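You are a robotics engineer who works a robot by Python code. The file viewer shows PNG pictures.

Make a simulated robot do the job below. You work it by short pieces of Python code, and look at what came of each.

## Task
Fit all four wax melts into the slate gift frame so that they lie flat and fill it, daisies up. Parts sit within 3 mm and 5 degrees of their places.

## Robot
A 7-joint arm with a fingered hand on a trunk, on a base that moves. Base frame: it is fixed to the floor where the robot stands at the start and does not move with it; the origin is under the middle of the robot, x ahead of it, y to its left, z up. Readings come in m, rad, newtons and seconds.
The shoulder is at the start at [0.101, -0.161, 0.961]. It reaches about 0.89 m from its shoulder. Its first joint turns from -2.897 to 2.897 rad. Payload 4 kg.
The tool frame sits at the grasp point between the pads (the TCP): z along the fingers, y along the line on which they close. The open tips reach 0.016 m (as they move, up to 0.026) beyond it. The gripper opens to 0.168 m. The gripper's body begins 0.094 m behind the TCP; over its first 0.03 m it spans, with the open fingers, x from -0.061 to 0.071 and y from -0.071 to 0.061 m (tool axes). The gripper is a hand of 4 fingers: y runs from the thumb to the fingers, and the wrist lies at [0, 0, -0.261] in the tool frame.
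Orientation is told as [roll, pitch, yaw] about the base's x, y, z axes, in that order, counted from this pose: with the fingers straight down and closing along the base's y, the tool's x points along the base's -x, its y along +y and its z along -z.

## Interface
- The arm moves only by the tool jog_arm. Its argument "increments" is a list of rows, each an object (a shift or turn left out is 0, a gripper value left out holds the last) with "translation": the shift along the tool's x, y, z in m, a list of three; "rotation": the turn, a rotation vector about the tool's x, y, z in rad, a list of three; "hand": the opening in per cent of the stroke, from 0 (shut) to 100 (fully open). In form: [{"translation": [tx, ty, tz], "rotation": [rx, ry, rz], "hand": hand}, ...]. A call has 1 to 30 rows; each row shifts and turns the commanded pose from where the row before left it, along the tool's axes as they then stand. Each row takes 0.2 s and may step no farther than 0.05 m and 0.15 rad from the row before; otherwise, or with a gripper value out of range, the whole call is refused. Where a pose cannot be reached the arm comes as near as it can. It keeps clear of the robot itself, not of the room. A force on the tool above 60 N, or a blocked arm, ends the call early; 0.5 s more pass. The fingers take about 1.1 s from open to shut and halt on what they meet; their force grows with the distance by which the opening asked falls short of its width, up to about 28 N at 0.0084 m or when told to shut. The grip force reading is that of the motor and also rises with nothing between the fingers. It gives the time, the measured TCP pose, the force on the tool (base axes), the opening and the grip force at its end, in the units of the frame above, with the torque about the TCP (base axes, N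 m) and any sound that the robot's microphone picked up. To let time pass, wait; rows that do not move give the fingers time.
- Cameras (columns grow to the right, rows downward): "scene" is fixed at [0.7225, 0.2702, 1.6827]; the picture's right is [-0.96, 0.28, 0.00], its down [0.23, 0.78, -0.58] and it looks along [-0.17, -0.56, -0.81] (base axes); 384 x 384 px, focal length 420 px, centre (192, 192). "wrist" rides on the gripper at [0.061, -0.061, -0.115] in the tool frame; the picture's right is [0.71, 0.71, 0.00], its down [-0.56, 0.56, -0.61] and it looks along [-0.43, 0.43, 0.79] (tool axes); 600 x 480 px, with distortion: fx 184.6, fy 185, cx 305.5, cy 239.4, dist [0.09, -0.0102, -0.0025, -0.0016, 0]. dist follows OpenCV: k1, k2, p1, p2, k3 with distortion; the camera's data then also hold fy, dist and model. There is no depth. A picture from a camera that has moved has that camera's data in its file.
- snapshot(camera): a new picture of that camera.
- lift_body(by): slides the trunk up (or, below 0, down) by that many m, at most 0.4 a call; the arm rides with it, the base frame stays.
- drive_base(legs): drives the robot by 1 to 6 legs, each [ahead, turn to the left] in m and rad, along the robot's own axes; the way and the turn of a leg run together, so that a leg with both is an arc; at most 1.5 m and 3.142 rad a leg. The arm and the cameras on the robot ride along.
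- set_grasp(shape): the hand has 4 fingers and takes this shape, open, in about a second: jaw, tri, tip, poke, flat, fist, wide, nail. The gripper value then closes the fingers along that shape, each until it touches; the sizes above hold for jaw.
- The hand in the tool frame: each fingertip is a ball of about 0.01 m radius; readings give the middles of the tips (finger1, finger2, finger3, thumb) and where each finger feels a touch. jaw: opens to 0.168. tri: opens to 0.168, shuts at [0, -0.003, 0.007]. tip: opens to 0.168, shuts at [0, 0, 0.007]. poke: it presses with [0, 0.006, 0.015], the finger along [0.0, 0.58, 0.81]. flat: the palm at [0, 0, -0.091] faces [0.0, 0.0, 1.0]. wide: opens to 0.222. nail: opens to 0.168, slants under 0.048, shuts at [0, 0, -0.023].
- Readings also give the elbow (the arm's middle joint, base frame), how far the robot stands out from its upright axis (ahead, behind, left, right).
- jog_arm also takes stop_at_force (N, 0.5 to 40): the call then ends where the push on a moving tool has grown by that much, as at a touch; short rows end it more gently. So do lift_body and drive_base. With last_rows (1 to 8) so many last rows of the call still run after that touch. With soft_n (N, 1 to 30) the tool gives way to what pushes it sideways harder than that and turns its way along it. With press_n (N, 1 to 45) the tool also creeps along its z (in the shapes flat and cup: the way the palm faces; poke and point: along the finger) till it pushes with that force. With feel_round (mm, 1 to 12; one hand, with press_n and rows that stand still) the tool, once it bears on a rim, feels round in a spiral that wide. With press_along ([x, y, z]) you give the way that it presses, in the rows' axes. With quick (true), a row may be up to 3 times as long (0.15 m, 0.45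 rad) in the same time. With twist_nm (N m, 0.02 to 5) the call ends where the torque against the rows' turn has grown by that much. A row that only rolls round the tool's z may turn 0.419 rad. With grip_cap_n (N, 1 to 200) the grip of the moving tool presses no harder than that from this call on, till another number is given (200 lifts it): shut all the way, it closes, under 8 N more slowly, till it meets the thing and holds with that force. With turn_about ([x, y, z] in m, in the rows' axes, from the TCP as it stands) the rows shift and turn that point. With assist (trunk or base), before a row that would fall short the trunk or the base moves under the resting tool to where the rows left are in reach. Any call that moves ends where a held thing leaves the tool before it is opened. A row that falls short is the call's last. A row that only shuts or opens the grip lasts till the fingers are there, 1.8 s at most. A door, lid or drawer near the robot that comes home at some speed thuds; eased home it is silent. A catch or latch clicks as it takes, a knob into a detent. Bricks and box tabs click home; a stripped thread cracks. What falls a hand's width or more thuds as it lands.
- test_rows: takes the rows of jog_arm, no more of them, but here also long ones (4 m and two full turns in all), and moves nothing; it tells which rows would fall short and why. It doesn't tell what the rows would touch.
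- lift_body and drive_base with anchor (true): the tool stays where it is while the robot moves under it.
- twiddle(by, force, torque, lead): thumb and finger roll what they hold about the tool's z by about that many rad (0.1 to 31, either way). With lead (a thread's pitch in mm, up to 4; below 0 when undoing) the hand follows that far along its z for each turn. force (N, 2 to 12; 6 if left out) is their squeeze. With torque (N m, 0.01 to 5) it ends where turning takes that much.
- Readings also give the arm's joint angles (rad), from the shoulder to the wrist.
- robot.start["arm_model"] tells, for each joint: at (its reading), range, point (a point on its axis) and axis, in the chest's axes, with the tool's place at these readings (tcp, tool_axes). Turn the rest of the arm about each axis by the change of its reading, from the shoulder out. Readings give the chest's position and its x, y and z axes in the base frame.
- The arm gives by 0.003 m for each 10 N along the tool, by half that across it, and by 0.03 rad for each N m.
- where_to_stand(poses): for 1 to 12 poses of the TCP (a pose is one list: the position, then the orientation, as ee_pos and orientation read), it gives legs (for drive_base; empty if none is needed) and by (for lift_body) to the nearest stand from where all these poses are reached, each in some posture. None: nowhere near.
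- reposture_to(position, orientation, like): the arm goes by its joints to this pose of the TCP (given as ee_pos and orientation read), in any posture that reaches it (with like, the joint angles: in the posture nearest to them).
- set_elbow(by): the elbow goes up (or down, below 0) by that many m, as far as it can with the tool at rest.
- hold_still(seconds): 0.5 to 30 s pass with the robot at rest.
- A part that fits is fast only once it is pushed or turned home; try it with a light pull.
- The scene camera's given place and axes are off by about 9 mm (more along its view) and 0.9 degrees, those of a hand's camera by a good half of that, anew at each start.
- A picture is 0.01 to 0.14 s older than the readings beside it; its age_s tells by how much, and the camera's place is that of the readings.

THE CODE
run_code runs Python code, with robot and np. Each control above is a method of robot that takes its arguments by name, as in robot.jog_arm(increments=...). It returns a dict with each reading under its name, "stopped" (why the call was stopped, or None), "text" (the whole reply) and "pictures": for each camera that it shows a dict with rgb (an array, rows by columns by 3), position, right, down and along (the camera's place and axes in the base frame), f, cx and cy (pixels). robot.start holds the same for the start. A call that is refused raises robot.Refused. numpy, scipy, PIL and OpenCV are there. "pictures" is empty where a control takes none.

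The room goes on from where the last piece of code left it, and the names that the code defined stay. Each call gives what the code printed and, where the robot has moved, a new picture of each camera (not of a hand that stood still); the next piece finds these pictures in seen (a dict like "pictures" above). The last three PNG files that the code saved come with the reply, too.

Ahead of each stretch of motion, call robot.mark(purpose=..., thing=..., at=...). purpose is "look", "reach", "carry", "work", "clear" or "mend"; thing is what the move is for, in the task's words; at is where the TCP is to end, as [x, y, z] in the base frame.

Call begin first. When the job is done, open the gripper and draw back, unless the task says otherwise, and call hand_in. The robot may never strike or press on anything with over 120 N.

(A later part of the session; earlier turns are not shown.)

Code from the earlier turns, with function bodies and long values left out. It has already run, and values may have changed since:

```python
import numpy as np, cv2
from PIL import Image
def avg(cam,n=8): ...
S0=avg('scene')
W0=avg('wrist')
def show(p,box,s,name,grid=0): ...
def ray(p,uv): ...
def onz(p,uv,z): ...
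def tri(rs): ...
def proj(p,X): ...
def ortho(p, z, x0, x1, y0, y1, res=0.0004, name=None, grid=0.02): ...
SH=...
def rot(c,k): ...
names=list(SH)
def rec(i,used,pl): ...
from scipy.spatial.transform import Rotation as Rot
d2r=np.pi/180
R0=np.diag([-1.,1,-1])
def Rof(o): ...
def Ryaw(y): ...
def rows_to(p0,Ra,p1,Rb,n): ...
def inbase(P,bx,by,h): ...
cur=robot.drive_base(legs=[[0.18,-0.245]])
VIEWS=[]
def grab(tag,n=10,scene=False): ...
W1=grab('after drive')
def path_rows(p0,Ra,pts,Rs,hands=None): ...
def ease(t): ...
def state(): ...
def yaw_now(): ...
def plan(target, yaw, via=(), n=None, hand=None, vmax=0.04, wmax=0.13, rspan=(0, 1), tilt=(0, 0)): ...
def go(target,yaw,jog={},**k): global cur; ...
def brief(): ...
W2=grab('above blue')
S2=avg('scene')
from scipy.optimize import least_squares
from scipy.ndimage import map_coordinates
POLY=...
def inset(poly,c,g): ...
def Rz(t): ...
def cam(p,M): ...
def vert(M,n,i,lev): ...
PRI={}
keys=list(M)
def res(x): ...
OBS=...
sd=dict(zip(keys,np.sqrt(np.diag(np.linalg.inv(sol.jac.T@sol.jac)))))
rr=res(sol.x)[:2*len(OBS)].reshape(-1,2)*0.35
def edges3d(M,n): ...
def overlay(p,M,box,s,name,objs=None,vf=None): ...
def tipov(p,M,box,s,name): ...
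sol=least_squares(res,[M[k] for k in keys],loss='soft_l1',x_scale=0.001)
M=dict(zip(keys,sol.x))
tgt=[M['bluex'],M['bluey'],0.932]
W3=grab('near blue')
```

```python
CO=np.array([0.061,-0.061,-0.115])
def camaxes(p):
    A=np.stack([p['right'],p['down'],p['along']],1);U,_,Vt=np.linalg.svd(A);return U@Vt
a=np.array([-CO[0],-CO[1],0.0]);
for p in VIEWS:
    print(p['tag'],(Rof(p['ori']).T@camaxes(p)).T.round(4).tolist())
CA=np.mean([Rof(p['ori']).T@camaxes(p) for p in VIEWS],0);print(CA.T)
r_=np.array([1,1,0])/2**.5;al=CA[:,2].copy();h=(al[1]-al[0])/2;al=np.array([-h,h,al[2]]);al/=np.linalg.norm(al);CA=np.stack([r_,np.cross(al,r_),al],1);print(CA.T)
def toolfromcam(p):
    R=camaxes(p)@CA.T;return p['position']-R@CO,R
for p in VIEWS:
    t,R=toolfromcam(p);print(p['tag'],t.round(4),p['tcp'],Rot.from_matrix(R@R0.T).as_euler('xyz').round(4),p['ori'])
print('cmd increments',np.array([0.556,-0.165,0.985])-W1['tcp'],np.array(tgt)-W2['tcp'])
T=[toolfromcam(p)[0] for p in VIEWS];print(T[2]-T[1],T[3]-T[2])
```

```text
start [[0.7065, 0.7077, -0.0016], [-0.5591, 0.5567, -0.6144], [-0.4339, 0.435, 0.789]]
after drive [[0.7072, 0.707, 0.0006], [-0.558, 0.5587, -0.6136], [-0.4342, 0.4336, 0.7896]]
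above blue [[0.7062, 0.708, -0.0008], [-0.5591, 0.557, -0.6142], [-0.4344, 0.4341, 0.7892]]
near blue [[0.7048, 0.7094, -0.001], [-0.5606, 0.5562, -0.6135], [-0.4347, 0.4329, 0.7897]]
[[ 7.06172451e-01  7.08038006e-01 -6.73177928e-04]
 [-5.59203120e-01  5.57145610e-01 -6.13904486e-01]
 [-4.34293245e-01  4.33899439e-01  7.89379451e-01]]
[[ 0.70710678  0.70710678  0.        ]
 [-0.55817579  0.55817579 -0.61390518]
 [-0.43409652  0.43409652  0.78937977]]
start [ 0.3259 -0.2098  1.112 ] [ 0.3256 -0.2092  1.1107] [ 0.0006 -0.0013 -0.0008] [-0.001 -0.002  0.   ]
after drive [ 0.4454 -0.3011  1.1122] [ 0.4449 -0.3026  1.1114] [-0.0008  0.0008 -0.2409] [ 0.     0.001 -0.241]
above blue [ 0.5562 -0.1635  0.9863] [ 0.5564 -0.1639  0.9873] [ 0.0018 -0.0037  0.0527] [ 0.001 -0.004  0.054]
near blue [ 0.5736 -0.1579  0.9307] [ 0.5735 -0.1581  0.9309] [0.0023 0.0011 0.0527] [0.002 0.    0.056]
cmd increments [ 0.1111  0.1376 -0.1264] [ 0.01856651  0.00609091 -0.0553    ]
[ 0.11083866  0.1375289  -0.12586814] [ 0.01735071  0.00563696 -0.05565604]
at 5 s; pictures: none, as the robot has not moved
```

```python
def handmask(kind):
    m=np.zeros((480,600),np.uint8)
    if kind=='open':
        P=[[(122,350),(120,200),(132,170),(150,150),(147,120),(165,100),(200,102),(214,135),(211,200),(228,272),(250,272),(256,300),(257,360),(122,380)],[(405,130),(415,103),(460,99),(476,125),(472,155),(500,180),(507,340),(395,335),(395,250),(412,195)],[(360,280),(375,272),(393,285),(395,335),(365,335)]]
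    elif kind=='half':
        P=[[(134,340),(160,210),(180,182),(198,173),(225,183),(270,180),(290,195),(289,218),(238,232),(240,320)],[(329,195),(345,178),(400,182),(430,171),(464,205),(492,340),(385,320),(387,232),(332,215)],[(255,255),(275,241),(293,250),(265,325),(264,360),(232,360),(236,310)],[(323,255),(340,241),(357,255),(392,320),(350,335)]]
    else:
        P=[[(142,332),(180,248),(200,203),(203,192),(218,185),(242,194),(268,193),(285,193),(298,200),(304,212),(300,224),(285,230),(248,238),(248,265),(240,320)],[(315,212),(321,199),(335,193),(350,194),(378,195),(400,184),(415,189),(417,200),(434,218),(474,325),(386,322),(374,265),(372,239),(340,234),(320,224)],[(283,233),(298,236),(304,248),(292,276),(272,318),(270,360),(236,360),(243,300),(264,258),(271,242)],[(314,247),(321,235),(336,233),(352,256),(382,300),(389,330),(343,330),(328,280)]]
    for q in P: cv2.fillPoly(m,[np.array(q,np.int32)],1)
    cv2.fillPoly(m,[np.array([(45,480),(122,375),(128,345),(150,320),(235,314),(240,352),(290,352),(330,327),(385,325),(400,313),(470,322),(505,350),(560,480)],np.int32)],1)
    if kind=='shut':
        cv2.ellipse(m,(309,230),(30,30),0,0,360,1,-1)
        for q in P[:2]: cv2.fillPoly(m,[np.array(q,np.int32)+[6 if q is P[0] else -6,4]],1)
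    return cv2.dilate(m,np.ones((5,5),np.uint8))
W0['mask']=W1['mask']=handmask('open');W2['mask']=handmask('half');W3['mask']=handmask('narrow')
S0['mask']=np.zeros((384,384),np.uint8);S0['tag']='scene0'
# each view: objs = {shape name: pose key}; key 'H...' = held (tool frame, 6 dof), else lying (x,y,t; z0 key)
for p in VIEWS+[S0]: p['objs']={n:n for n in names+['frame']}
def toolpose(p,m):
    t,R=toolfromcam(p)
    if ('v%d_0'%p['id']) in m:
        e=np.array([m['v%d_%d'%(p['id'],k)] for k in range(6)]);Re=Rot.from_rotvec(e[3:]).as_matrix()
        t=p['tcp']+Re@(t-p['tcp'])+e[:3];R=Re@R
    return t,R
def objpose(p,m,key):
    # origin: under the daisy, on the melt's bottom face
    if key[0]=='H':
        t,R=toolpose(p,m)
        Rl=R0.T@Rot.from_euler('xyz',[m[key+'a'],m[key+'b'],m[key+'t']]).as_matrix()
        return t+R@np.array([m[key+'x'],m[key+'y'],m[key+'z']]),R@Rl
    if key+'a' in m:
        return np.array([m[key+'x'],m[key+'y'],m['zt']+m['ff']+m[key+'z']]),Rot.from_euler('xyz',[m[key+'a'],m[key+'b'],m[key+'t']]).as_matrix()
    return np.array([m[key+'x'],m[key+'y'],m['zt']+(m['ff'] if key[0]=='P' else 0)]),Rz(m[key+'t'])
def localverts(m,n):
    if n=='frame':
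        s=np.array([(-1,-1),(1,-1),(1,1),(-1,1)],float)
        o=s*[m['fa']+m['fw'],m['fb']+m['fw']];i=s*[m['fa'],m['fb']]
        xy=np.vstack([o,i]);lo=np.c_[xy,[0]*4+[m['ff']]*4];hi=np.c_[xy,[m['fh']]*8]
    else:
        xy=inset(POLY[n],m['c'],m['g']);lo=np.c_[xy,np.zeros(len(xy))];hi=np.c_[xy,np.full(len(xy),m['th'])]
    return np.stack([lo,hi],1)
def worldverts(p,m,n):
    t,R=objpose(p,m,p['objs'][n]);return localverts(m,n)@R.T+t
def boxes(m,n):
    if n=='frame':
        a,b,w,h=m['fa'],m['fb'],m['fw'],m['fh']
        return [((-a-w,-b-w,0),(-a,b+w,h)),((a,-b-w,0),(a+w,b+w,h)),((-a-w,-b-w,0),(a+w,-b,h)),((-a-w,b,0),(a+w,b+w,h))]
    c,g=m['c'],m['g'];B=[];S=SH[n]
    for (x,y) in S:
        for dx,dy in((1,0),(0,1)):
            if (x+dx,y+dy) in S: B.append((((x-.5)*c+g,(y-.5)*c+g,0),((x+dx+.5)*c-g,(y+dy+.5)*c-g,m['th'])))
    k=0.008;B.append(((-k,-k,m['th']),(k,k,m['th']+m['kh'])))
    return B
def occluded(p,m,X,o):
    occ=np.zeros(len(X),bool)
    for n,key in p['objs'].items():
        t,R=objpose(p,m,key);Xl=(X-t)@R;D=(o-t)@R-Xl;D[np.abs(D)<1e-9]=1e-9
        for lo,hi in boxes(m,n):
            t0=(np.array(lo)+5e-5-Xl)/D;t1=(np.array(hi)-5e-5-Xl)/D
            a=np.minimum(t0,t1).max(1);b=np.maximum(t0,t1).min(1)
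            occ|=(b>np.maximum(a,0))&(a<1)
    return occ
def measure(p,m,rng=2.0,objs=None,minsep=2.6):
    q=cam(p,m);img=p['rgb'];H,Wd=img.shape[:2];out={};cand=[]
    for n in p['objs']:
        V=worldverts(p,m,n)
        for a,b in edges3d(m,n):
            A,B=V[a],V[b]
            if min((A-q['position'])@q['along'],(B-q['position'])@q['along'])<0.04: continue
            L=np.linalg.norm(np.diff(proj(q,[A,B]),axis=0))
            if L<6 or L>500: continue
            s=np.linspace(2.2/L,1-2.2/L,max(2,int((L-4)/1.5)));X=A+s[:,None]*(B-A)
            uv=proj(q,X);tn=proj(q,X+(B-A)*1e-3)-uv;tn/=np.linalg.norm(tn,axis=1)[:,None];nn=np.c_[-tn[:,1],tn[:,0]]
            ok=(uv[:,0]>5)&(uv[:,0]<Wd-6)&(uv[:,1]>5)&(uv[:,1]<H-6)&~occluded(p,m,X,q['position'])
            ok[ok]&=p['mask'][np.round(uv[ok,1]).astype(int),np.round(uv[ok,0]).astype(int)]==0
            if ok.any(): cand.append((n,a,b,s[ok],uv[ok],nn[ok],tn[ok]))
    if not cand: p['meas']={};return
    allu=np.vstack([c[4] for c in cand]);alli=np.concatenate([np.full(len(c[3]),i) for i,c in enumerate(cand)])
    ts=np.arange(-rng-1,rng+1.01,0.1)
    for i,(n,a,b,s,uv,nn,tn) in enumerate(cand):
        if objs and n not in objs: continue
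        oth=allu[alli!=i]
        dmin=np.linalg.norm(uv[:,None]-oth[None],axis=2).min(1) if len(oth) else np.full(len(uv),9.)
        pr=0
        for w in(-.6,0,.6):
            U=uv[:,None]+ts[None,:,None]*nn[:,None]+w*tn[:,None]
            pr=pr+np.stack([map_coordinates(p.setdefault('spl',[__import__('scipy').ndimage.spline_filter(img[...,c]) for c in range(3)])[c] if 'spl' not in p else p['spl'][c],[U[...,1],U[...,0]],order=3,prefilter=False) for c in range(3)],-1)/3
        G=np.linalg.norm(pr[:,10:]-pr[:,:-10],axis=2);tt=ts[5:-5]
        j=G.argmax(1);g=G.max(1);ok=(np.abs(tt[j])<rng)&(g>7)&(dmin>minsep)
        for k in np.where(ok)[0]:
            y0,y1,y2=G[k,j[k]-1:j[k]+2];d=tt[j[k]]+0.1*0.5*(y0-y2)/(y0-2*y1+y2)
            out.setdefault(n,[]).append((a[0],a[1],b[0],b[1],s[k],*(uv[k]+d*nn[k]),*nn[k],g[k]))
    p['meas']={n:np.array(v) for n,v in out.items()}
def viewres(p,m):
    q=cam(p,m);r=[np.zeros(0)]
    for n,E in p['meas'].items():
        V=worldverts(p,m,n);I=E[:,:4].astype(int);A=V[I[:,0],I[:,1]];B=V[I[:,2],I[:,3]]
        r.append(((proj(q,A+E[:,4:5]*(B-A))-E[:,5:7])*E[:,7:9]).sum(1)/p.get('sig',0.5))
    for n,uv in p.get('knobs',{}).items():
        t,R=objpose(p,m,p['objs'][n]);r.append((proj(q,t+R@[0,0,m['th']+m['kh']])[0]-uv)/0.3)
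    return np.concatenate(r)
def fit(views,free,it=2,rng=(2.0,1.2,1.2,1.2),verbose=True,remeasure=None):
    global M
    for i in range(it):
        for p in (views if remeasure is None else remeasure): measure(p,M,rng[i])
        def f(x):
            m=dict(M);m.update(zip(free,x))
            r=np.concatenate([viewres(p,m) for p in views]);r=np.sign(r)*np.sqrt(np.log1p(r*r/0.6)*0.6)
            return np.concatenate([r,[(m[k]-PRI[k][0])/PRI[k][1] for k in free if k in PRI]])
        s=least_squares(f,[M[k] for k in free],x_scale=0.001,max_nfev=12);M.update(zip(free,map(float,s.x)))
    sd=dict(zip(free,np.sqrt(np.diag(np.linalg.pinv(s.jac.T@s.jac)))))
    if verbose:
        print(' | '.join('%s %.4f(%.4f)'%(k,M[k],sd[k]) for k in free if k[0]!='v'))
        for p in views:
            r=viewres(p,M)*p.get('sig',0.5);print(p['tag'],len(r),'med',np.median(np.abs(r)).round(2) if len(r) else None,[round(M.get('v%s_%d'%(p.get('id'),k),0)*1000,1) for k in range(6)])
    return sd
def addview(p,objs,mask):
    p['id']=[id(v) for v in VIEWS].index(id(p));p['objs']=dict(objs);p['mask']=handmask(mask)
    for k in range(6): M['v%d_%d'%(p['id'],k)]=0.;PRI['v%d_%d'%(p['id'],k)]=(0,0.0005 if k<3 else 0.002)
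def vk(*ps): return ['v%d_%d'%(p['id'],k) for p in ps for k in range(6)]
def ov(p,box,s,name,gam=1.0,lines=True):
    q=cam(p,M);x0,y0,x1,y1=box
    c=cv2.resize(np.clip((p['rgb'][y0:y1,x0:x1]/255)**gam*255,0,255).astype(np.uint8),None,fx=s,fy=s,interpolation=cv2.INTER_CUBIC)
    for n in (p['objs'] if lines else []):
        V=worldverts(p,M,n)
        for a,b in edges3d(M,n):
            X=V[a]+np.linspace(0,1,60)[:,None]*(V[b]-V[a]);ok=~occluded(p,M,X,q['position'])&((X-q['position'])@q['along']>0.03)
            uv=(proj(q,X)-[x0,y0]+.5)*s-.5
            for k in range(59):
                if ok[k] and ok[k+1] and np.abs(uv[k:k+2]).max()<5e3: cv2.line(c,tuple(int(v) for v in np.round(uv[k]*16)),tuple(int(v) for v in np.round(uv[k+1]*16)),(255,0,0) if a[1] else (0,255,255),1,cv2.LINE_AA,4)
        if n!='frame':
            t,R=objpose(p,M,p['objs'][n]);u=(proj(q,t+R@[0,0,M['th']+M['kh']])[0]-[x0,y0]+.5)*s-.5
            if np.abs(u).max()<5e3: cv2.circle(c,(int(u[0]),int(u[1])),2,(255,0,255),-1)
    for n,E in (p.get('meas',{}).items() if lines else []):
        for u in (E[:,5:7]-[x0,y0]+.5)*s-.5: cv2.circle(c,(int(round(u[0])),int(round(u[1]))),1,(0,200,0),-1)
    Image.fromarray(c).save(name)
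addview(W3,W2['objs'],'narrow')
S0['sig']=0.7
for p in [W0,W1,W2,S0]: p['knobs']={n:np.array(uv) for q,n,i,l,uv in OBS if q is p and i=='k'}
W3['knobs']={'blue':np.array([307.6,218.2])}
GEO=['zt','th','kh','c','g','fh','ff','fa','fb','fw'];CAMK=['w%d'%k for k in range(6)];SCK=['s%d'%k for k in range(6)]
def pk(*ks): return [k+s for k in ks for s in 'xyt']
import time;t0=time.time()
fit([W1,W2,W3,S0],GEO+CAMK+SCK+pk(*names,'frame')+vk(W1,W2,W3),it=3,rng=(3,1.5,1.2));print(time.time()-t0)
ov(W3,(0,15,340,290),4,'a.png');ov(W1,(215,200,345,310),9,'b.png')
```

```text
zt 0.8793(0.0022) | th 0.0152(0.0001) | kh 0.0095(0.0002) | c 0.0190(0.0001) | g 0.0005(0.0000) | fh 0.0169(0.0002) | ff 0.0071(0.0007) | fa 0.0384(0.0003) | fb 0.0481(0.0003) | fw 0.0135(0.0002) | w0 -0.0025(0.0005) | w1 0.0006(0.0018) | w2 -0.0004(0.0019) | w3 0.0033(0.0016) | w4 -0.0009(0.0025) | w5 -0.0030(0.0032) | s0 -0.0029(0.0039) | s1 0.0054(0.0038) | s2 0.0061(0.0037) | s3 0.0038(0.0037) | s4 -0.0090(0.0043) | s5 0.0158(0.0034) | bluex 0.5742(0.0013) | bluey -0.1587(0.0015) | bluet 0.0568(0.0048) | yellowx 0.5952(0.0015) | yellowy -0.2942(0.0016) | yellowt -0.2496(0.0039) | greenx 0.7183(0.0017) | greeny -0.3007(0.0019) | greent 0.3477(0.0043) | pinkx 0.8154(0.0020) | pinky -0.3219(0.0022) | pinkt -0.2387(0.0050) | framex 0.7528(0.0016) | framey -0.1437(0.0020) | framet -0.5777(0.0047)
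after drive 242 med 0.08 [0.2, 0.1, 0.2, 0.5, -1.3, 0.0]
above blue 548 med 0.08 [-0.2, 0.0, 0.2, -0.7, 1.4, 0.2]
near blue 721 med 0.09 [0.0, -0.1, -0.4, -0.7, -0.3, -0.1]
scene0 321 med 0.11 [0, 0, 0, 0, 0, 0]
13.282350301742554
at 5 s; pictures: a.png, b.png
```

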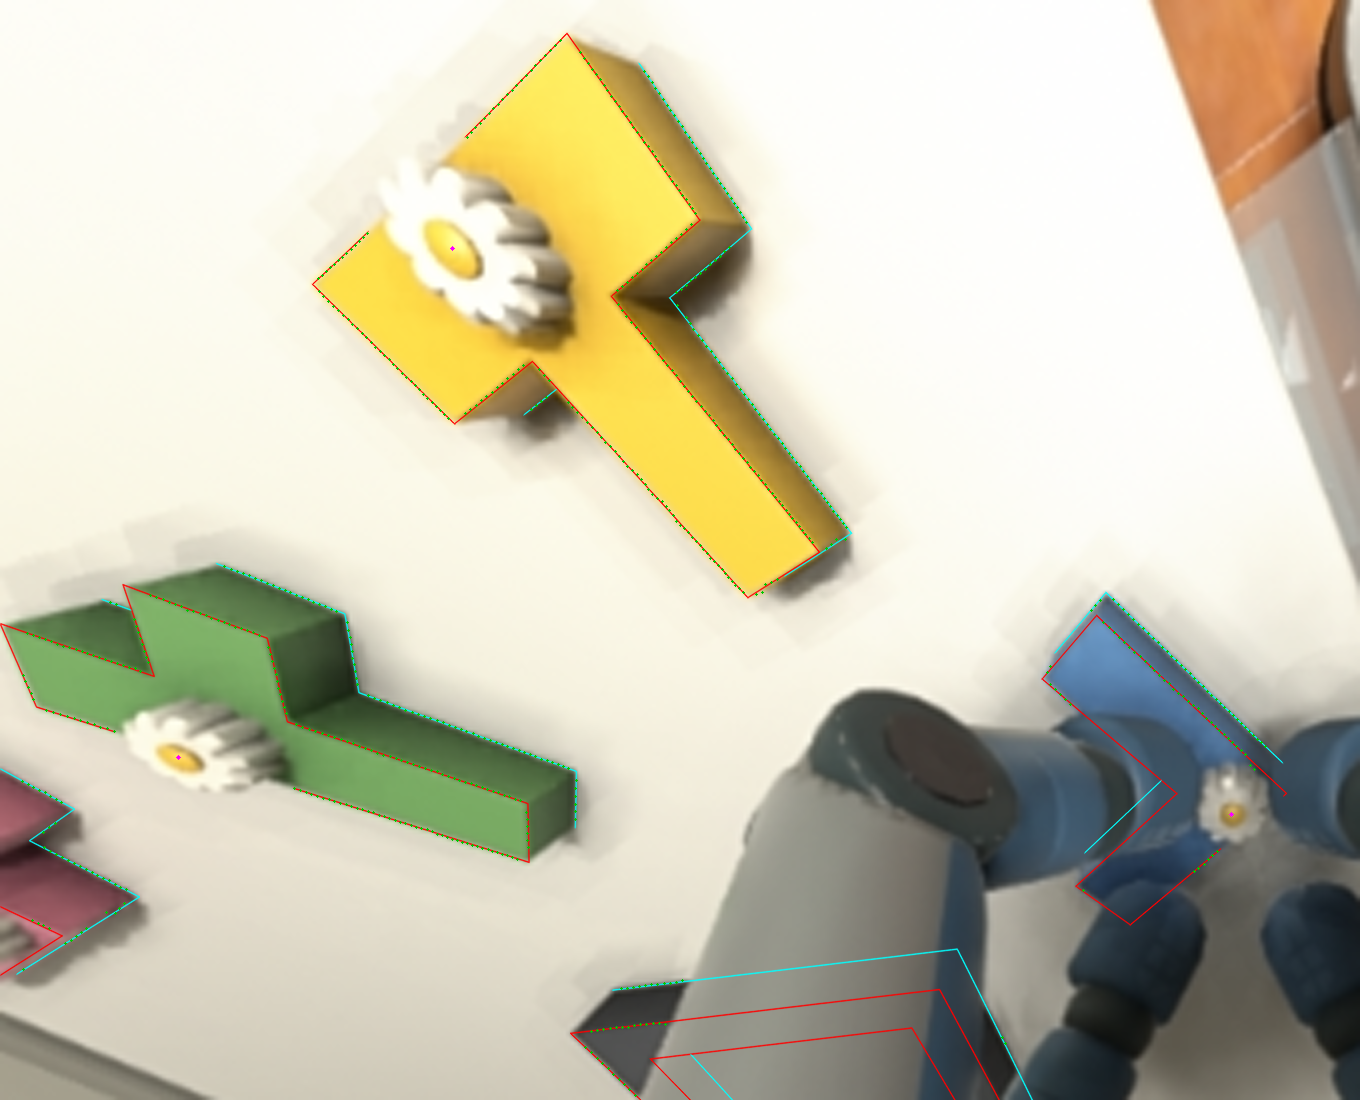

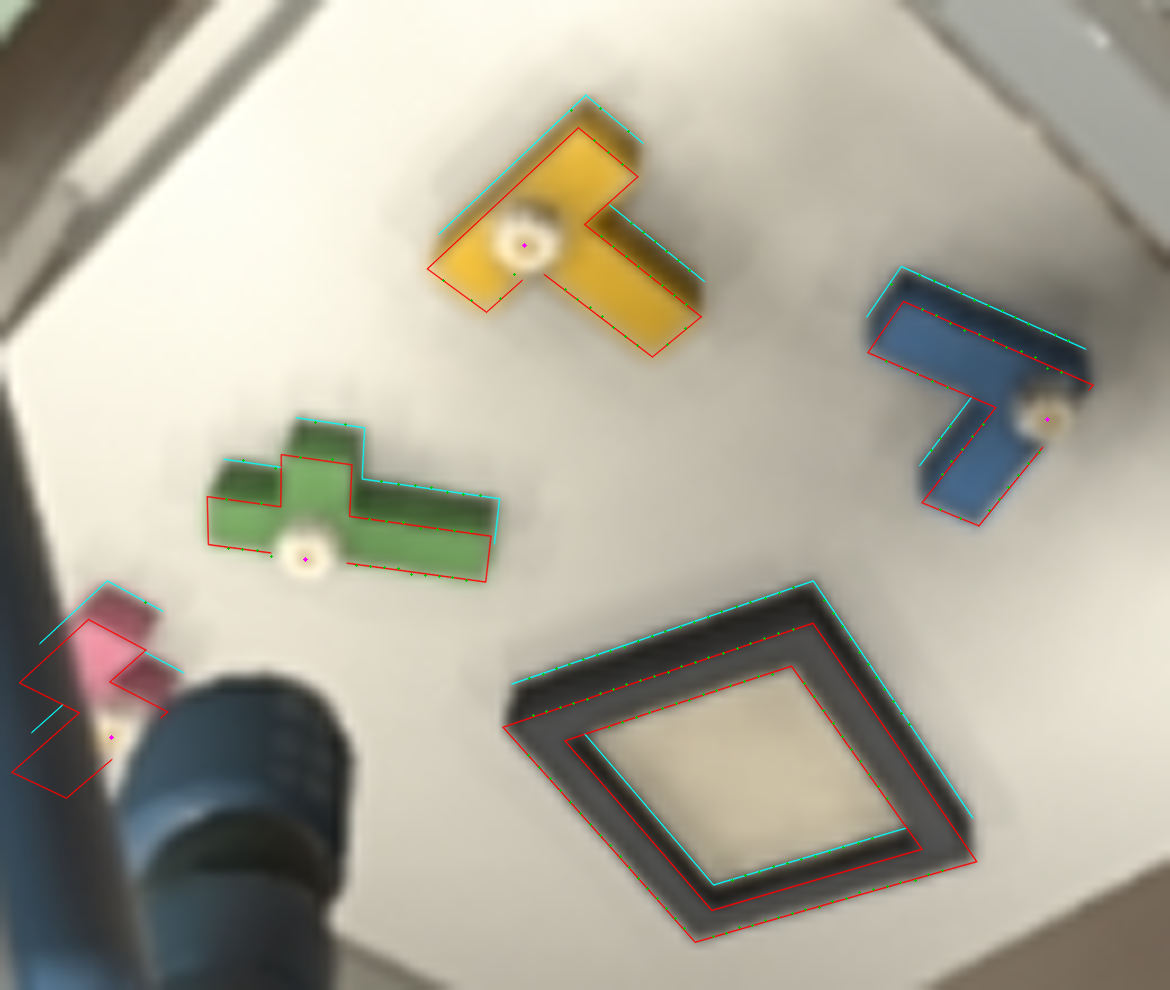

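```python
def rel(p,pts,Rs,hands=None):
    t,R=toolpose(p,M);return path_rows(t,R,pts,Rs,hands)
t,R=toolpose(W3,M);print(t)
xy=[M['bluex'],M['bluey']]
zs=[0.926,0.920,0.916,0.914,0.9128,0.9116,0.9104,0.9092,0.908,0.9068,0.9056]
rows=rel(W3,[xy+[z] for z in zs],[Ryaw(M['bluet'])]*len(zs),[14]+[None]*(len(zs)-1))
rows.append({'translation':[0,0,-0.0008]})
cur=robot.jog_arm(increments=rows,stop_at_force=2.5,last_rows=1);brief()
W4=grab('touch blue');addview(W4,W2['objs'],'shut')
fit([W4],vk(W4),it=2,rng=(3,1.5));print(toolpose(W4,M)[0])
ov(W4,(220,150,390,290),7,'a.png',0.7)
```

```text
[ 0.57358785 -0.15800066  0.93028636]
{'stopped': None, 'time': 7.4, 'ee_pos': [0.5742, -0.1597, 0.9142], 'orientation': [0.002, 0.0, 0.056], 'wrist_force': [0.4, 0.2, 0.4], 'wrist_torque': [0.0, -0.01, 0.01], 'finger_gap': 0.024, 'finger_force': 0.0, 'fingertips': [[0.0218, 0.0004, 0.0069], [0.0, 0.0209, 0.0073], [-0.02, 0.001, 0.0074], [0.0004, -0.0211, 0.0065]], 'joint angles': [0.944, -1.292, -0.063, 2.224, -0.003, 0.981, -1.513]}
["joints allow a turn about the tool's z of: [4.712, -1.396]", 'a touch in row 7; it went on from row 12']

touch blue 696 med 0.09 [-0.2, 0.1, -1.1, -1.2, -0.2, -0.1]
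[ 0.57398677 -0.1583934   0.91423523]
at 7 s; pictures: scene, wrist, a.png
```

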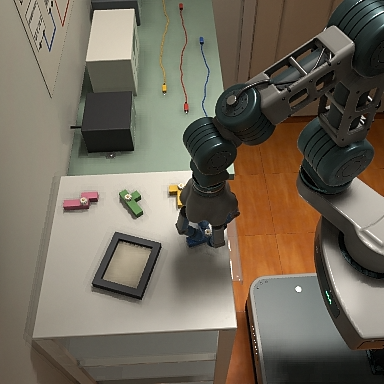

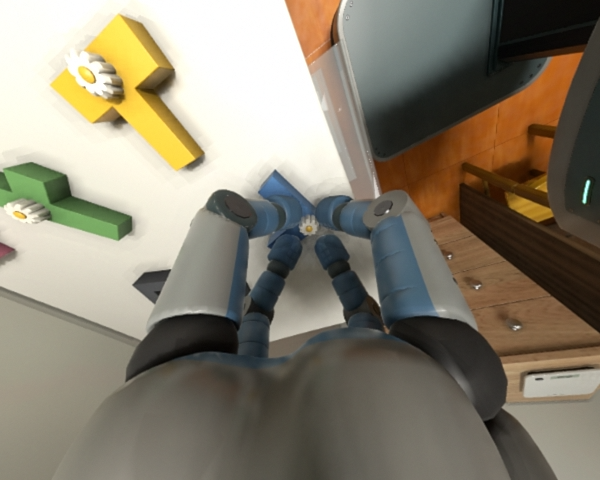

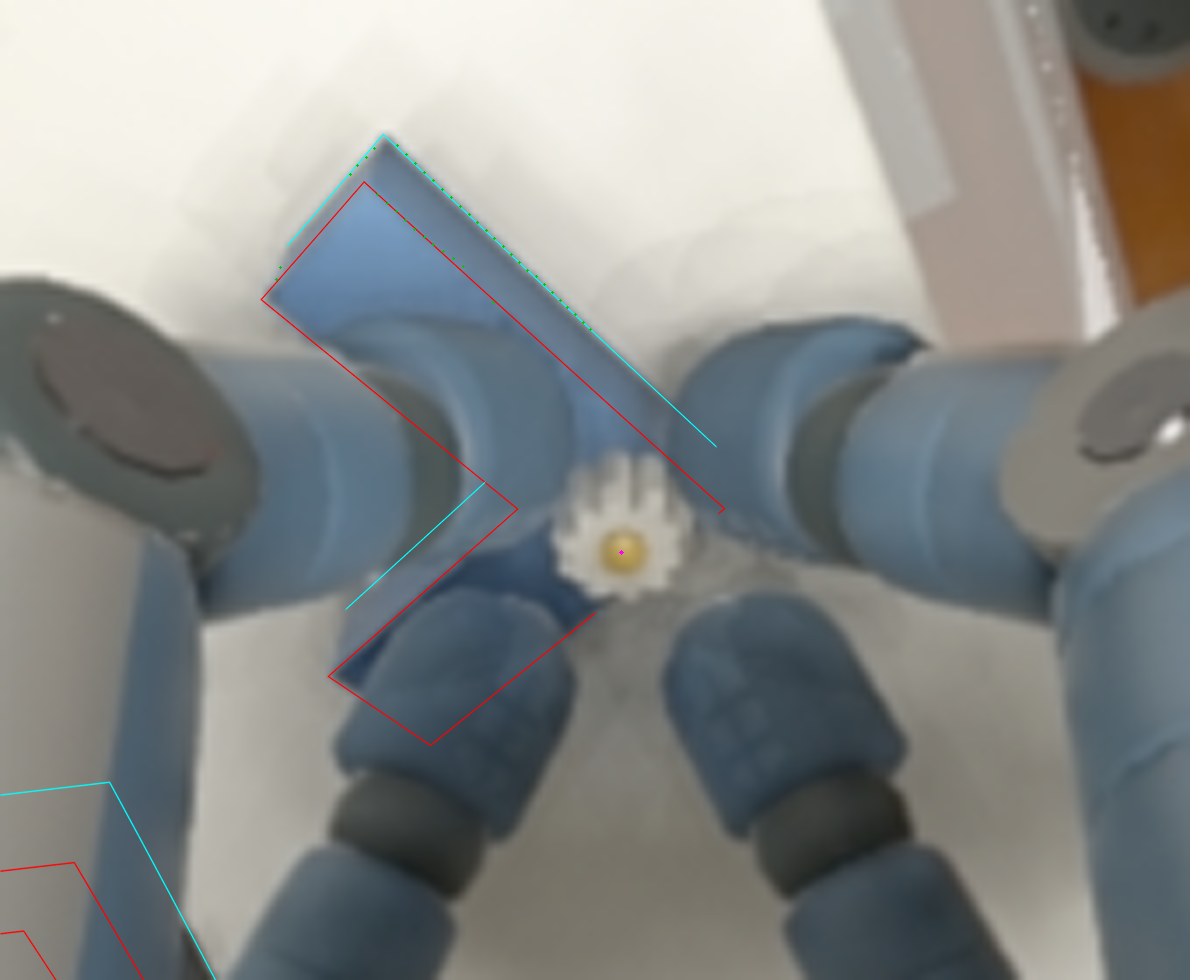

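```python
cur=robot.jog_arm(increments=[{'hand':0}],grip_cap_n=12);print(cur['text'])
W5=grab('grip blue');
for s in 'xyt': M['Gblue'+s]=M['blue'+s]
o=dict(W2['objs']);o['blue']='Gblue';addview(W5,o,'shut')
fit([W5],vk(W5)+pk('Gblue'),it=2,rng=(3,1.5));print(toolpose(W5,M)[0])
ov(W5,(220,150,390,290),7,'a.png',0.7)
```

```text
time: 8.9
ee_pos: [0.574, -0.1583, 0.9173]
orientation: [0.002, -0.002, 0.056]
wrist_force: [-0.7, 0.8, 8.1]
mean force: [-0.26, 0.49, 2.77]
wrist_torque: [-0.04, -0.02, 0.01]
finger_gap: 0.0115
finger_force: 0.0
shape: jaw
fingertips: [[0.0112, 0.0003, 0.0049], [0.0005, 0.0108, 0.0051], [-0.0111, 0.0003, 0.0038], [0.0004, -0.011, 0.004]]
touch: [-, -, -, [-0.0009, -0.0073, 0.0081]]
joint angles: [0.944, -1.293, -0.068, 2.218, -0.003, 0.99, -1.513]
elbow: [0.3169, -0.1876, 1.3039]
joints allow a turn about the tool's z of: [4.712, -1.396]
trunk travel left (down, up): [-0.525, 0.065]
robot x, y, heading: [0.176, -0.0202, -0.237]
stands out: [0.483, 0.264, 0.267, 0.267]
chest position: [0.178, -0.0202, 1.0412]
chest axes: [[0.9711, -0.2385, 0.0006], [0.2385, 0.9711, -0.0001], [-0.0005, 0.0002, 1.0]]
Gbluex 0.5753(0.0002) | Gbluey -0.1587(0.0002) | Gbluet 0.0463(0.0071)
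grip blue 701 med 0.09 [-0.6, -0.1, -1.3, -0.9, -0.1, -1.3]
[ 0.57387385 -0.15777512  0.91745563]
at 9 s; pictures: scene, wrist, a.png
```

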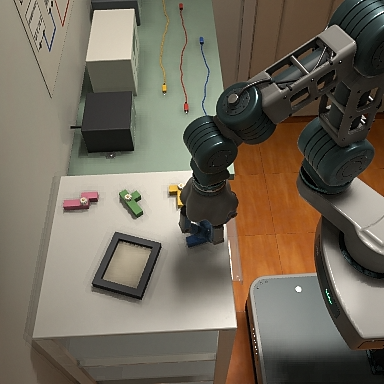

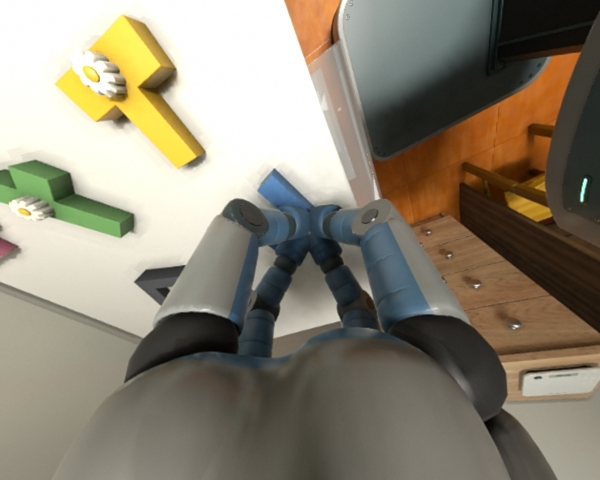

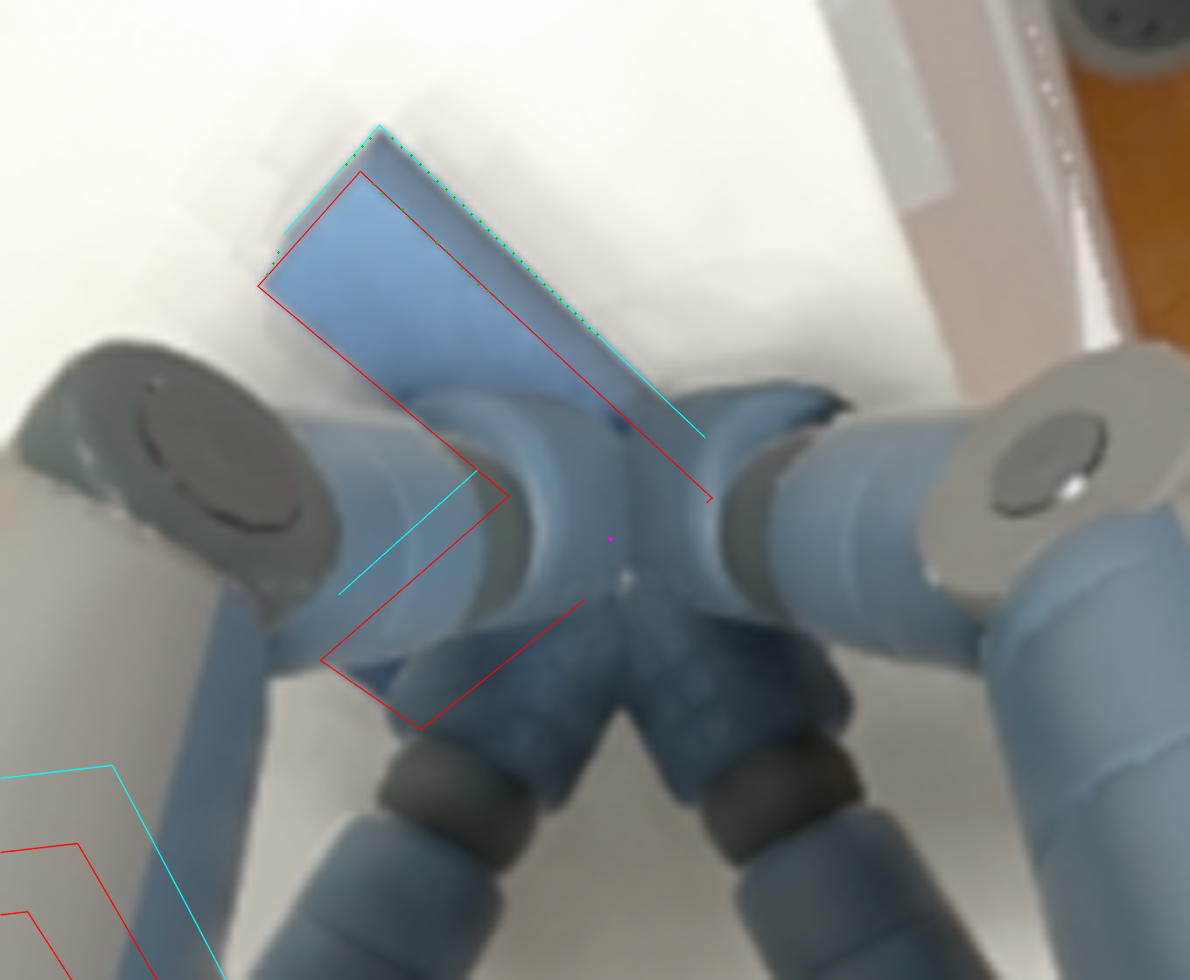

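```python
show(W4,(0,185,65,235),18,'a.png')
show(W4,(55,40,135,110),14,'b.png')
p=dict(W4);p['rgb']=(W4['rgb']/255)**0.6*255
show(p,(255,185,365,300),10,'c.png')
for nm,w in(('W4',W4),('W5',W5)):
    t,R=toolpose(w,M);print(nm,t,M['zt']+M['th'])
```

```text
W4 [ 0.57398677 -0.1583934   0.91423523] 0.894432300726478
W5 [ 0.57387385 -0.15777512  0.91745563] 0.894432300726478
at 9 s; pictures: a.png, b.png, c.png
```

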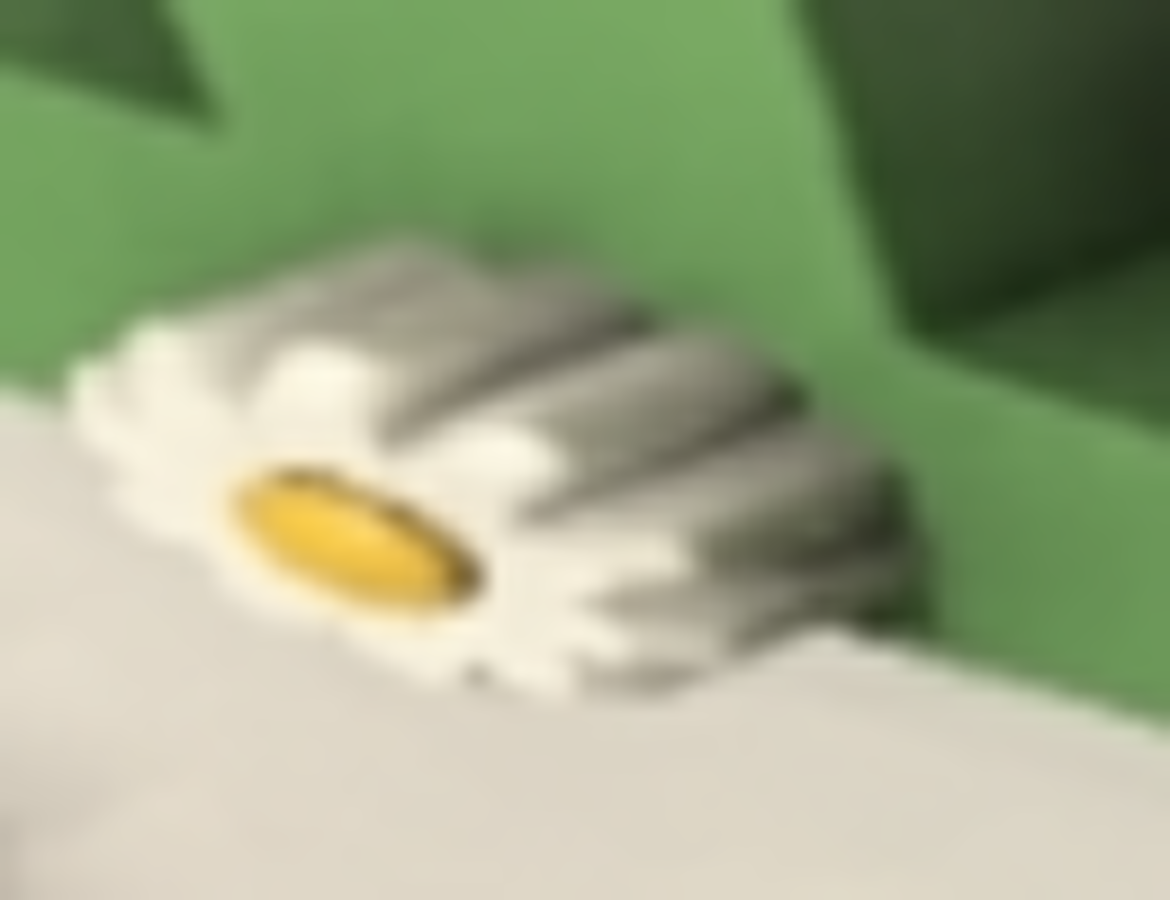

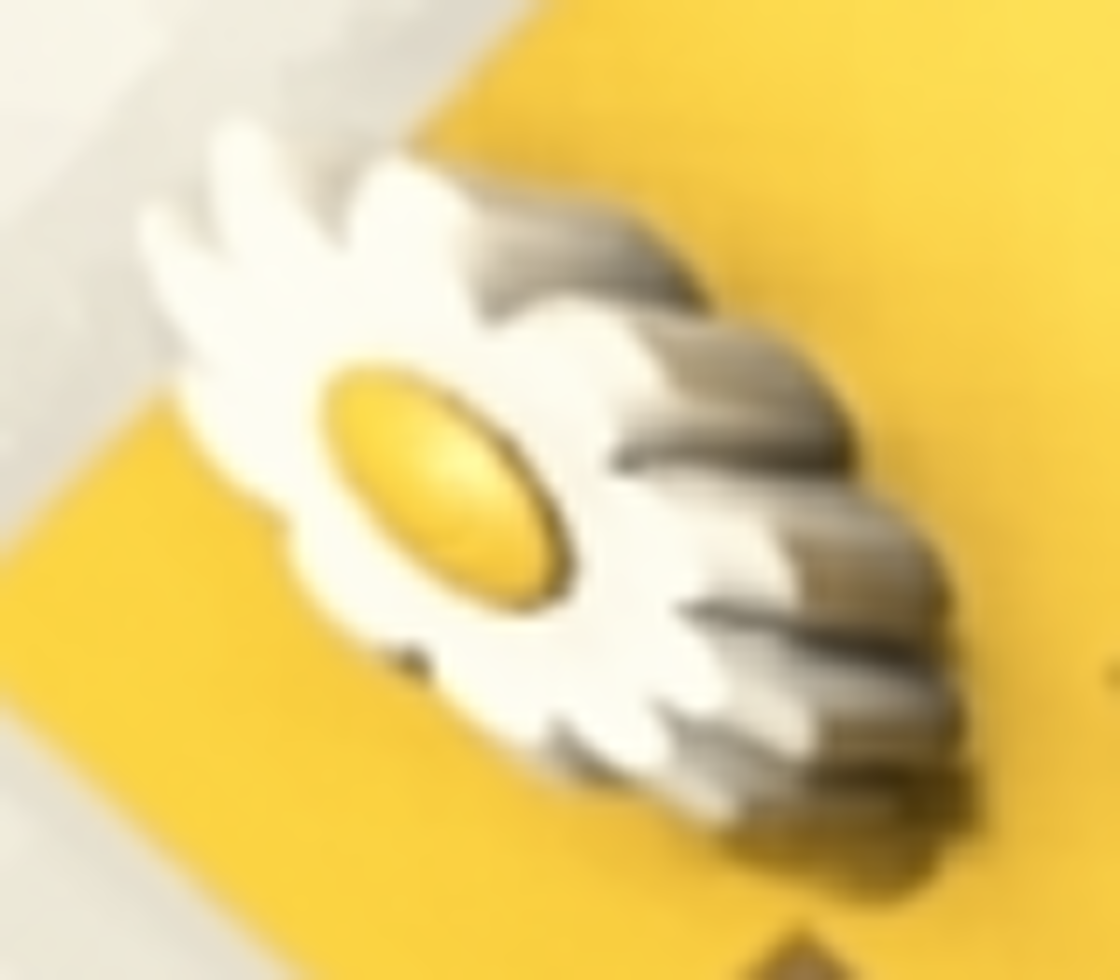

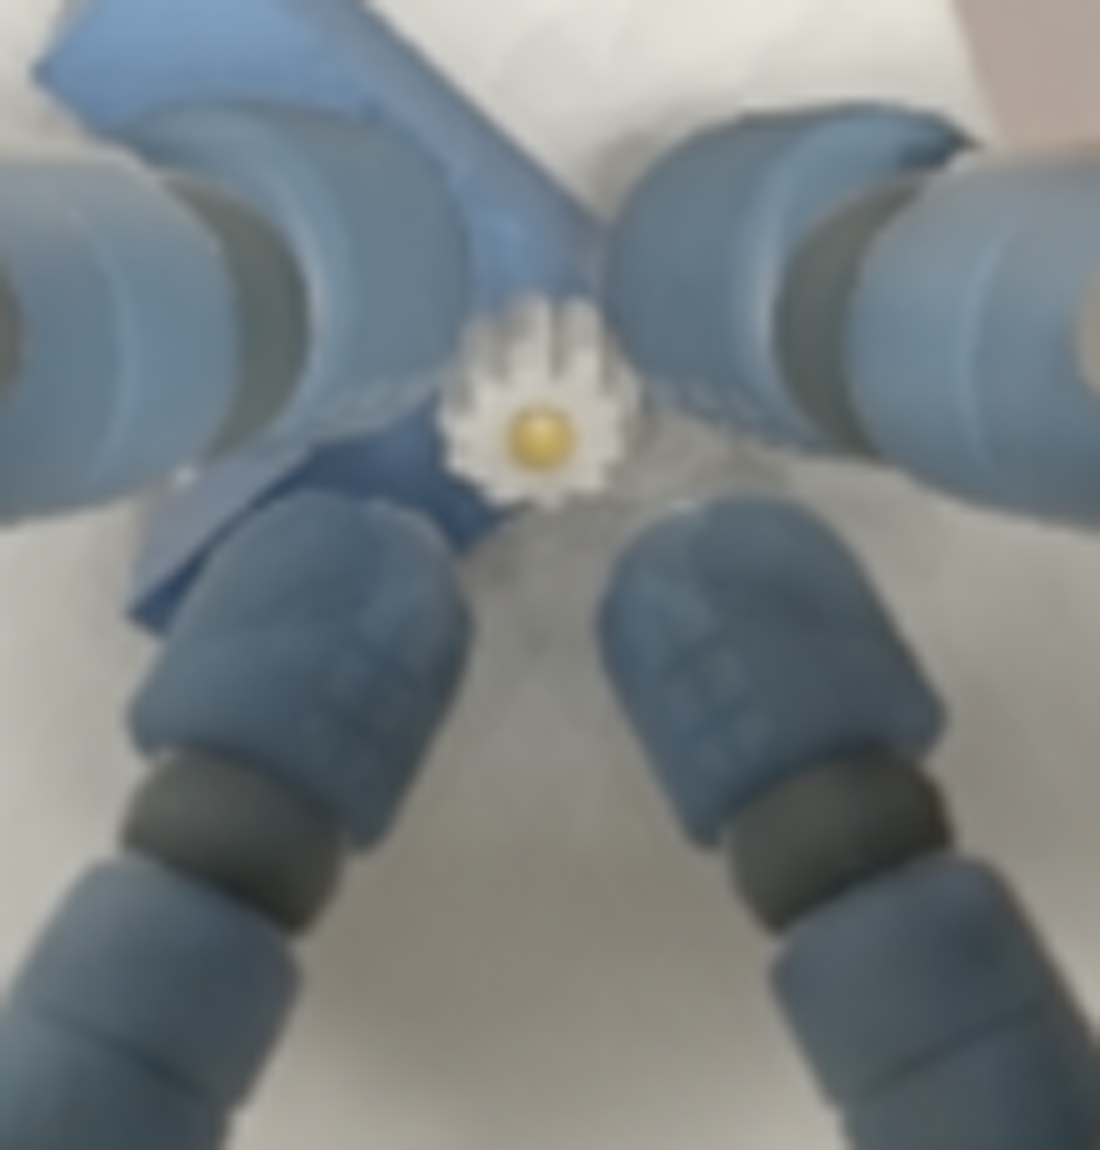

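```python
for s in 'xyt': M['blue0'+s]=M['blue'+s]
xy=[M['Gbluex'],M['Gbluey']]
robot.mark(purpose='mend',thing='blue wax melt',at=xy+[0.95])
go(xy+[0.95],M['Gbluet']+45*d2r,rspan=(0.25,1),wmax=0.2,vmax=0.012);
cur=robot.set_grasp(shape='nail');print(cur['text'])
cur=robot.jog_arm(increments=[{'hand':13}]);print(cur['text'])
W6=grab('nail above blue');W6['tips']=np.array(cur['fingertips'])
p=dict(W6);p['rgb']=(W6['rgb']/255)**0.7*255
show(p,(200,150,420,330),6,'a.png',10)
S6=avg('scene');p=dict(S6);p['rgb']=(S6['rgb']/255)**0.6*255;show(p,(140,150,280,270),8,'b.png')
```

```text
Traceback (most recent call last):
  File "code20", line 5, in <module>
    go(xy+[0.95],M['Gbluet']+45*d2r,rspan=(0.25,1),wmax=0.2,vmax=0.012);
    ~~^^^^^^^^^^^^^^^^^^^^^^^^^^^^^^^^^^^^^^^^^^^^^^^^^^^^^^^^^^^^^^^^^
  File "code9", line 45, in go
    cur=robot.jog_arm(increments=rows,**jog); YAW[0]=yaw
Refused: row 3 steps farther than a row can; nothing moved
at 9 s; pictures: scene, wrist
```

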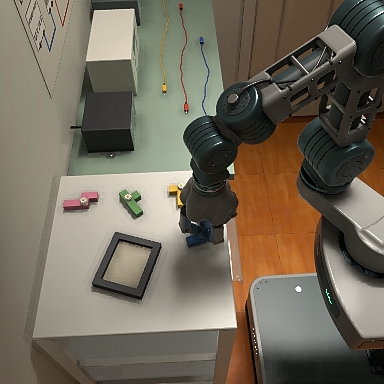

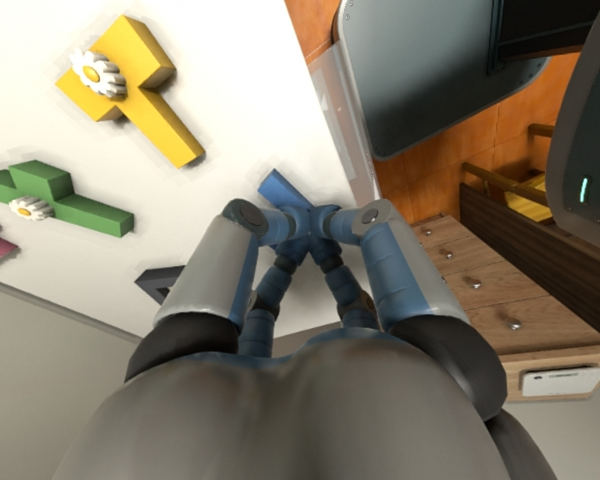

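```python
go(xy+[0.95],M['Gbluet']+45*d2r,rspan=(0.25,1),wmax=0.145,vmax=0.012);
cur=robot.set_grasp(shape='nail');print(cur['text'])
cur=robot.jog_arm(increments=[{'hand':13}]);print(cur['text'])
W6=grab('nail above blue');W6['tips']=np.array(cur['fingertips'])
p=dict(W6);p['rgb']=(W6['rgb']/255)**0.7*255
show(p,(200,150,420,330),6,'a.png',10)
S6=avg('scene');p=dict(S6);p['rgb']=(S6['rgb']/255)**0.6*255;show(p,(140,150,280,270),8,'b.png')
```

```text
{'stopped': None, 'time': 11.1, 'ee_pos': [0.5762, -0.1589, 0.9476], 'orientation': [-0.003, 0.008, 0.839], 'wrist_force': [0.0, 0.7, 0.3], 'wrist_torque': [0.0, 0.03, 0.01], 'finger_gap': 0.0, 'finger_force': 11.7, 'fingertips': [[0.0103, 0.0, 0.0075], [0.0012, 0.0106, 0.0061], [-0.0103, 0.0001, 0.0069], [-0.0003, -0.0092, 0.0069]], 'joint angles': [0.953, -1.316, -0.099, 2.138, 0.014, 1.105, -2.3]}
["joints allow a turn about the tool's z of: [5.934, -0.698]"]
time: 12.0
ee_pos: [0.5762, -0.159, 0.9475]
orientation: [-0.002, 0.006, 0.834]
wrist_force: [-0.3, 0.2, 1.0]
wrist_torque: [0.02, 0.0, -0.02]
finger_gap: 0.1682
finger_force: 0.2
shape: nail
fingertips: [[0.1139, 0.0001, -0.0059], [-0.0006, 0.0867, 0.0094], [-0.1146, 0.0, -0.0048], [-0.0002, -0.0904, 0.0078]]
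joint angles: [0.953, -1.316, -0.099, 2.14, 0.014, 1.105, -2.297]
elbow: [0.3093, -0.187, 1.3049]
trunk travel left (down, up): [-0.525, 0.065]
robot x, y, heading: [0.176, -0.0203, -0.237]
stands out: [0.514, 0.264, 0.267, 0.267]
chest position: [0.1785, -0.0205, 1.041]
chest axes: [[0.9711, -0.2386, 0.0], [0.2386, 0.9711, 0.0], [0.0, 0.0, 1.0]]
time: 14.8
ee_pos: [0.5762, -0.159, 0.9474]
orientation: [-0.002, 0.006, 0.834]
wrist_force: [-0.4, 0.6, 1.2]
mean force: [0.19, -0.02, 0.12]
wrist_torque: [0.01, 0.01, -0.04]
finger_gap: 0.0225
finger_force: 0.0
shape: nail
fingertips: [[0.124, -0.0001, -0.0128], [-0.0002, 0.0206, -0.0243], [-0.1247, 0.0004, -0.0124], [0.0002, -0.0199, -0.023]]
joint angles: [0.953, -1.316, -0.099, 2.14, 0.014, 1.105, -2.297]
elbow: [0.3093, -0.187, 1.3049]
joints allow a turn about the tool's z of: [5.934, -0.698]
trunk travel left (down, up): [-0.525, 0.065]
robot x, y, heading: [0.176, -0.0203, -0.237]
stands out: [0.505, 0.264, 0.267, 0.267]
chest position: [0.1785, -0.0205, 1.041]
chest axes: [[0.9711, -0.2386, 0.0], [0.2386, 0.9711, 0.0], [0.0, 0.0, 1.0]]
scene noise 0.7116640433747696
at 15 s; pictures: scene, wrist, a.png, b.png
```

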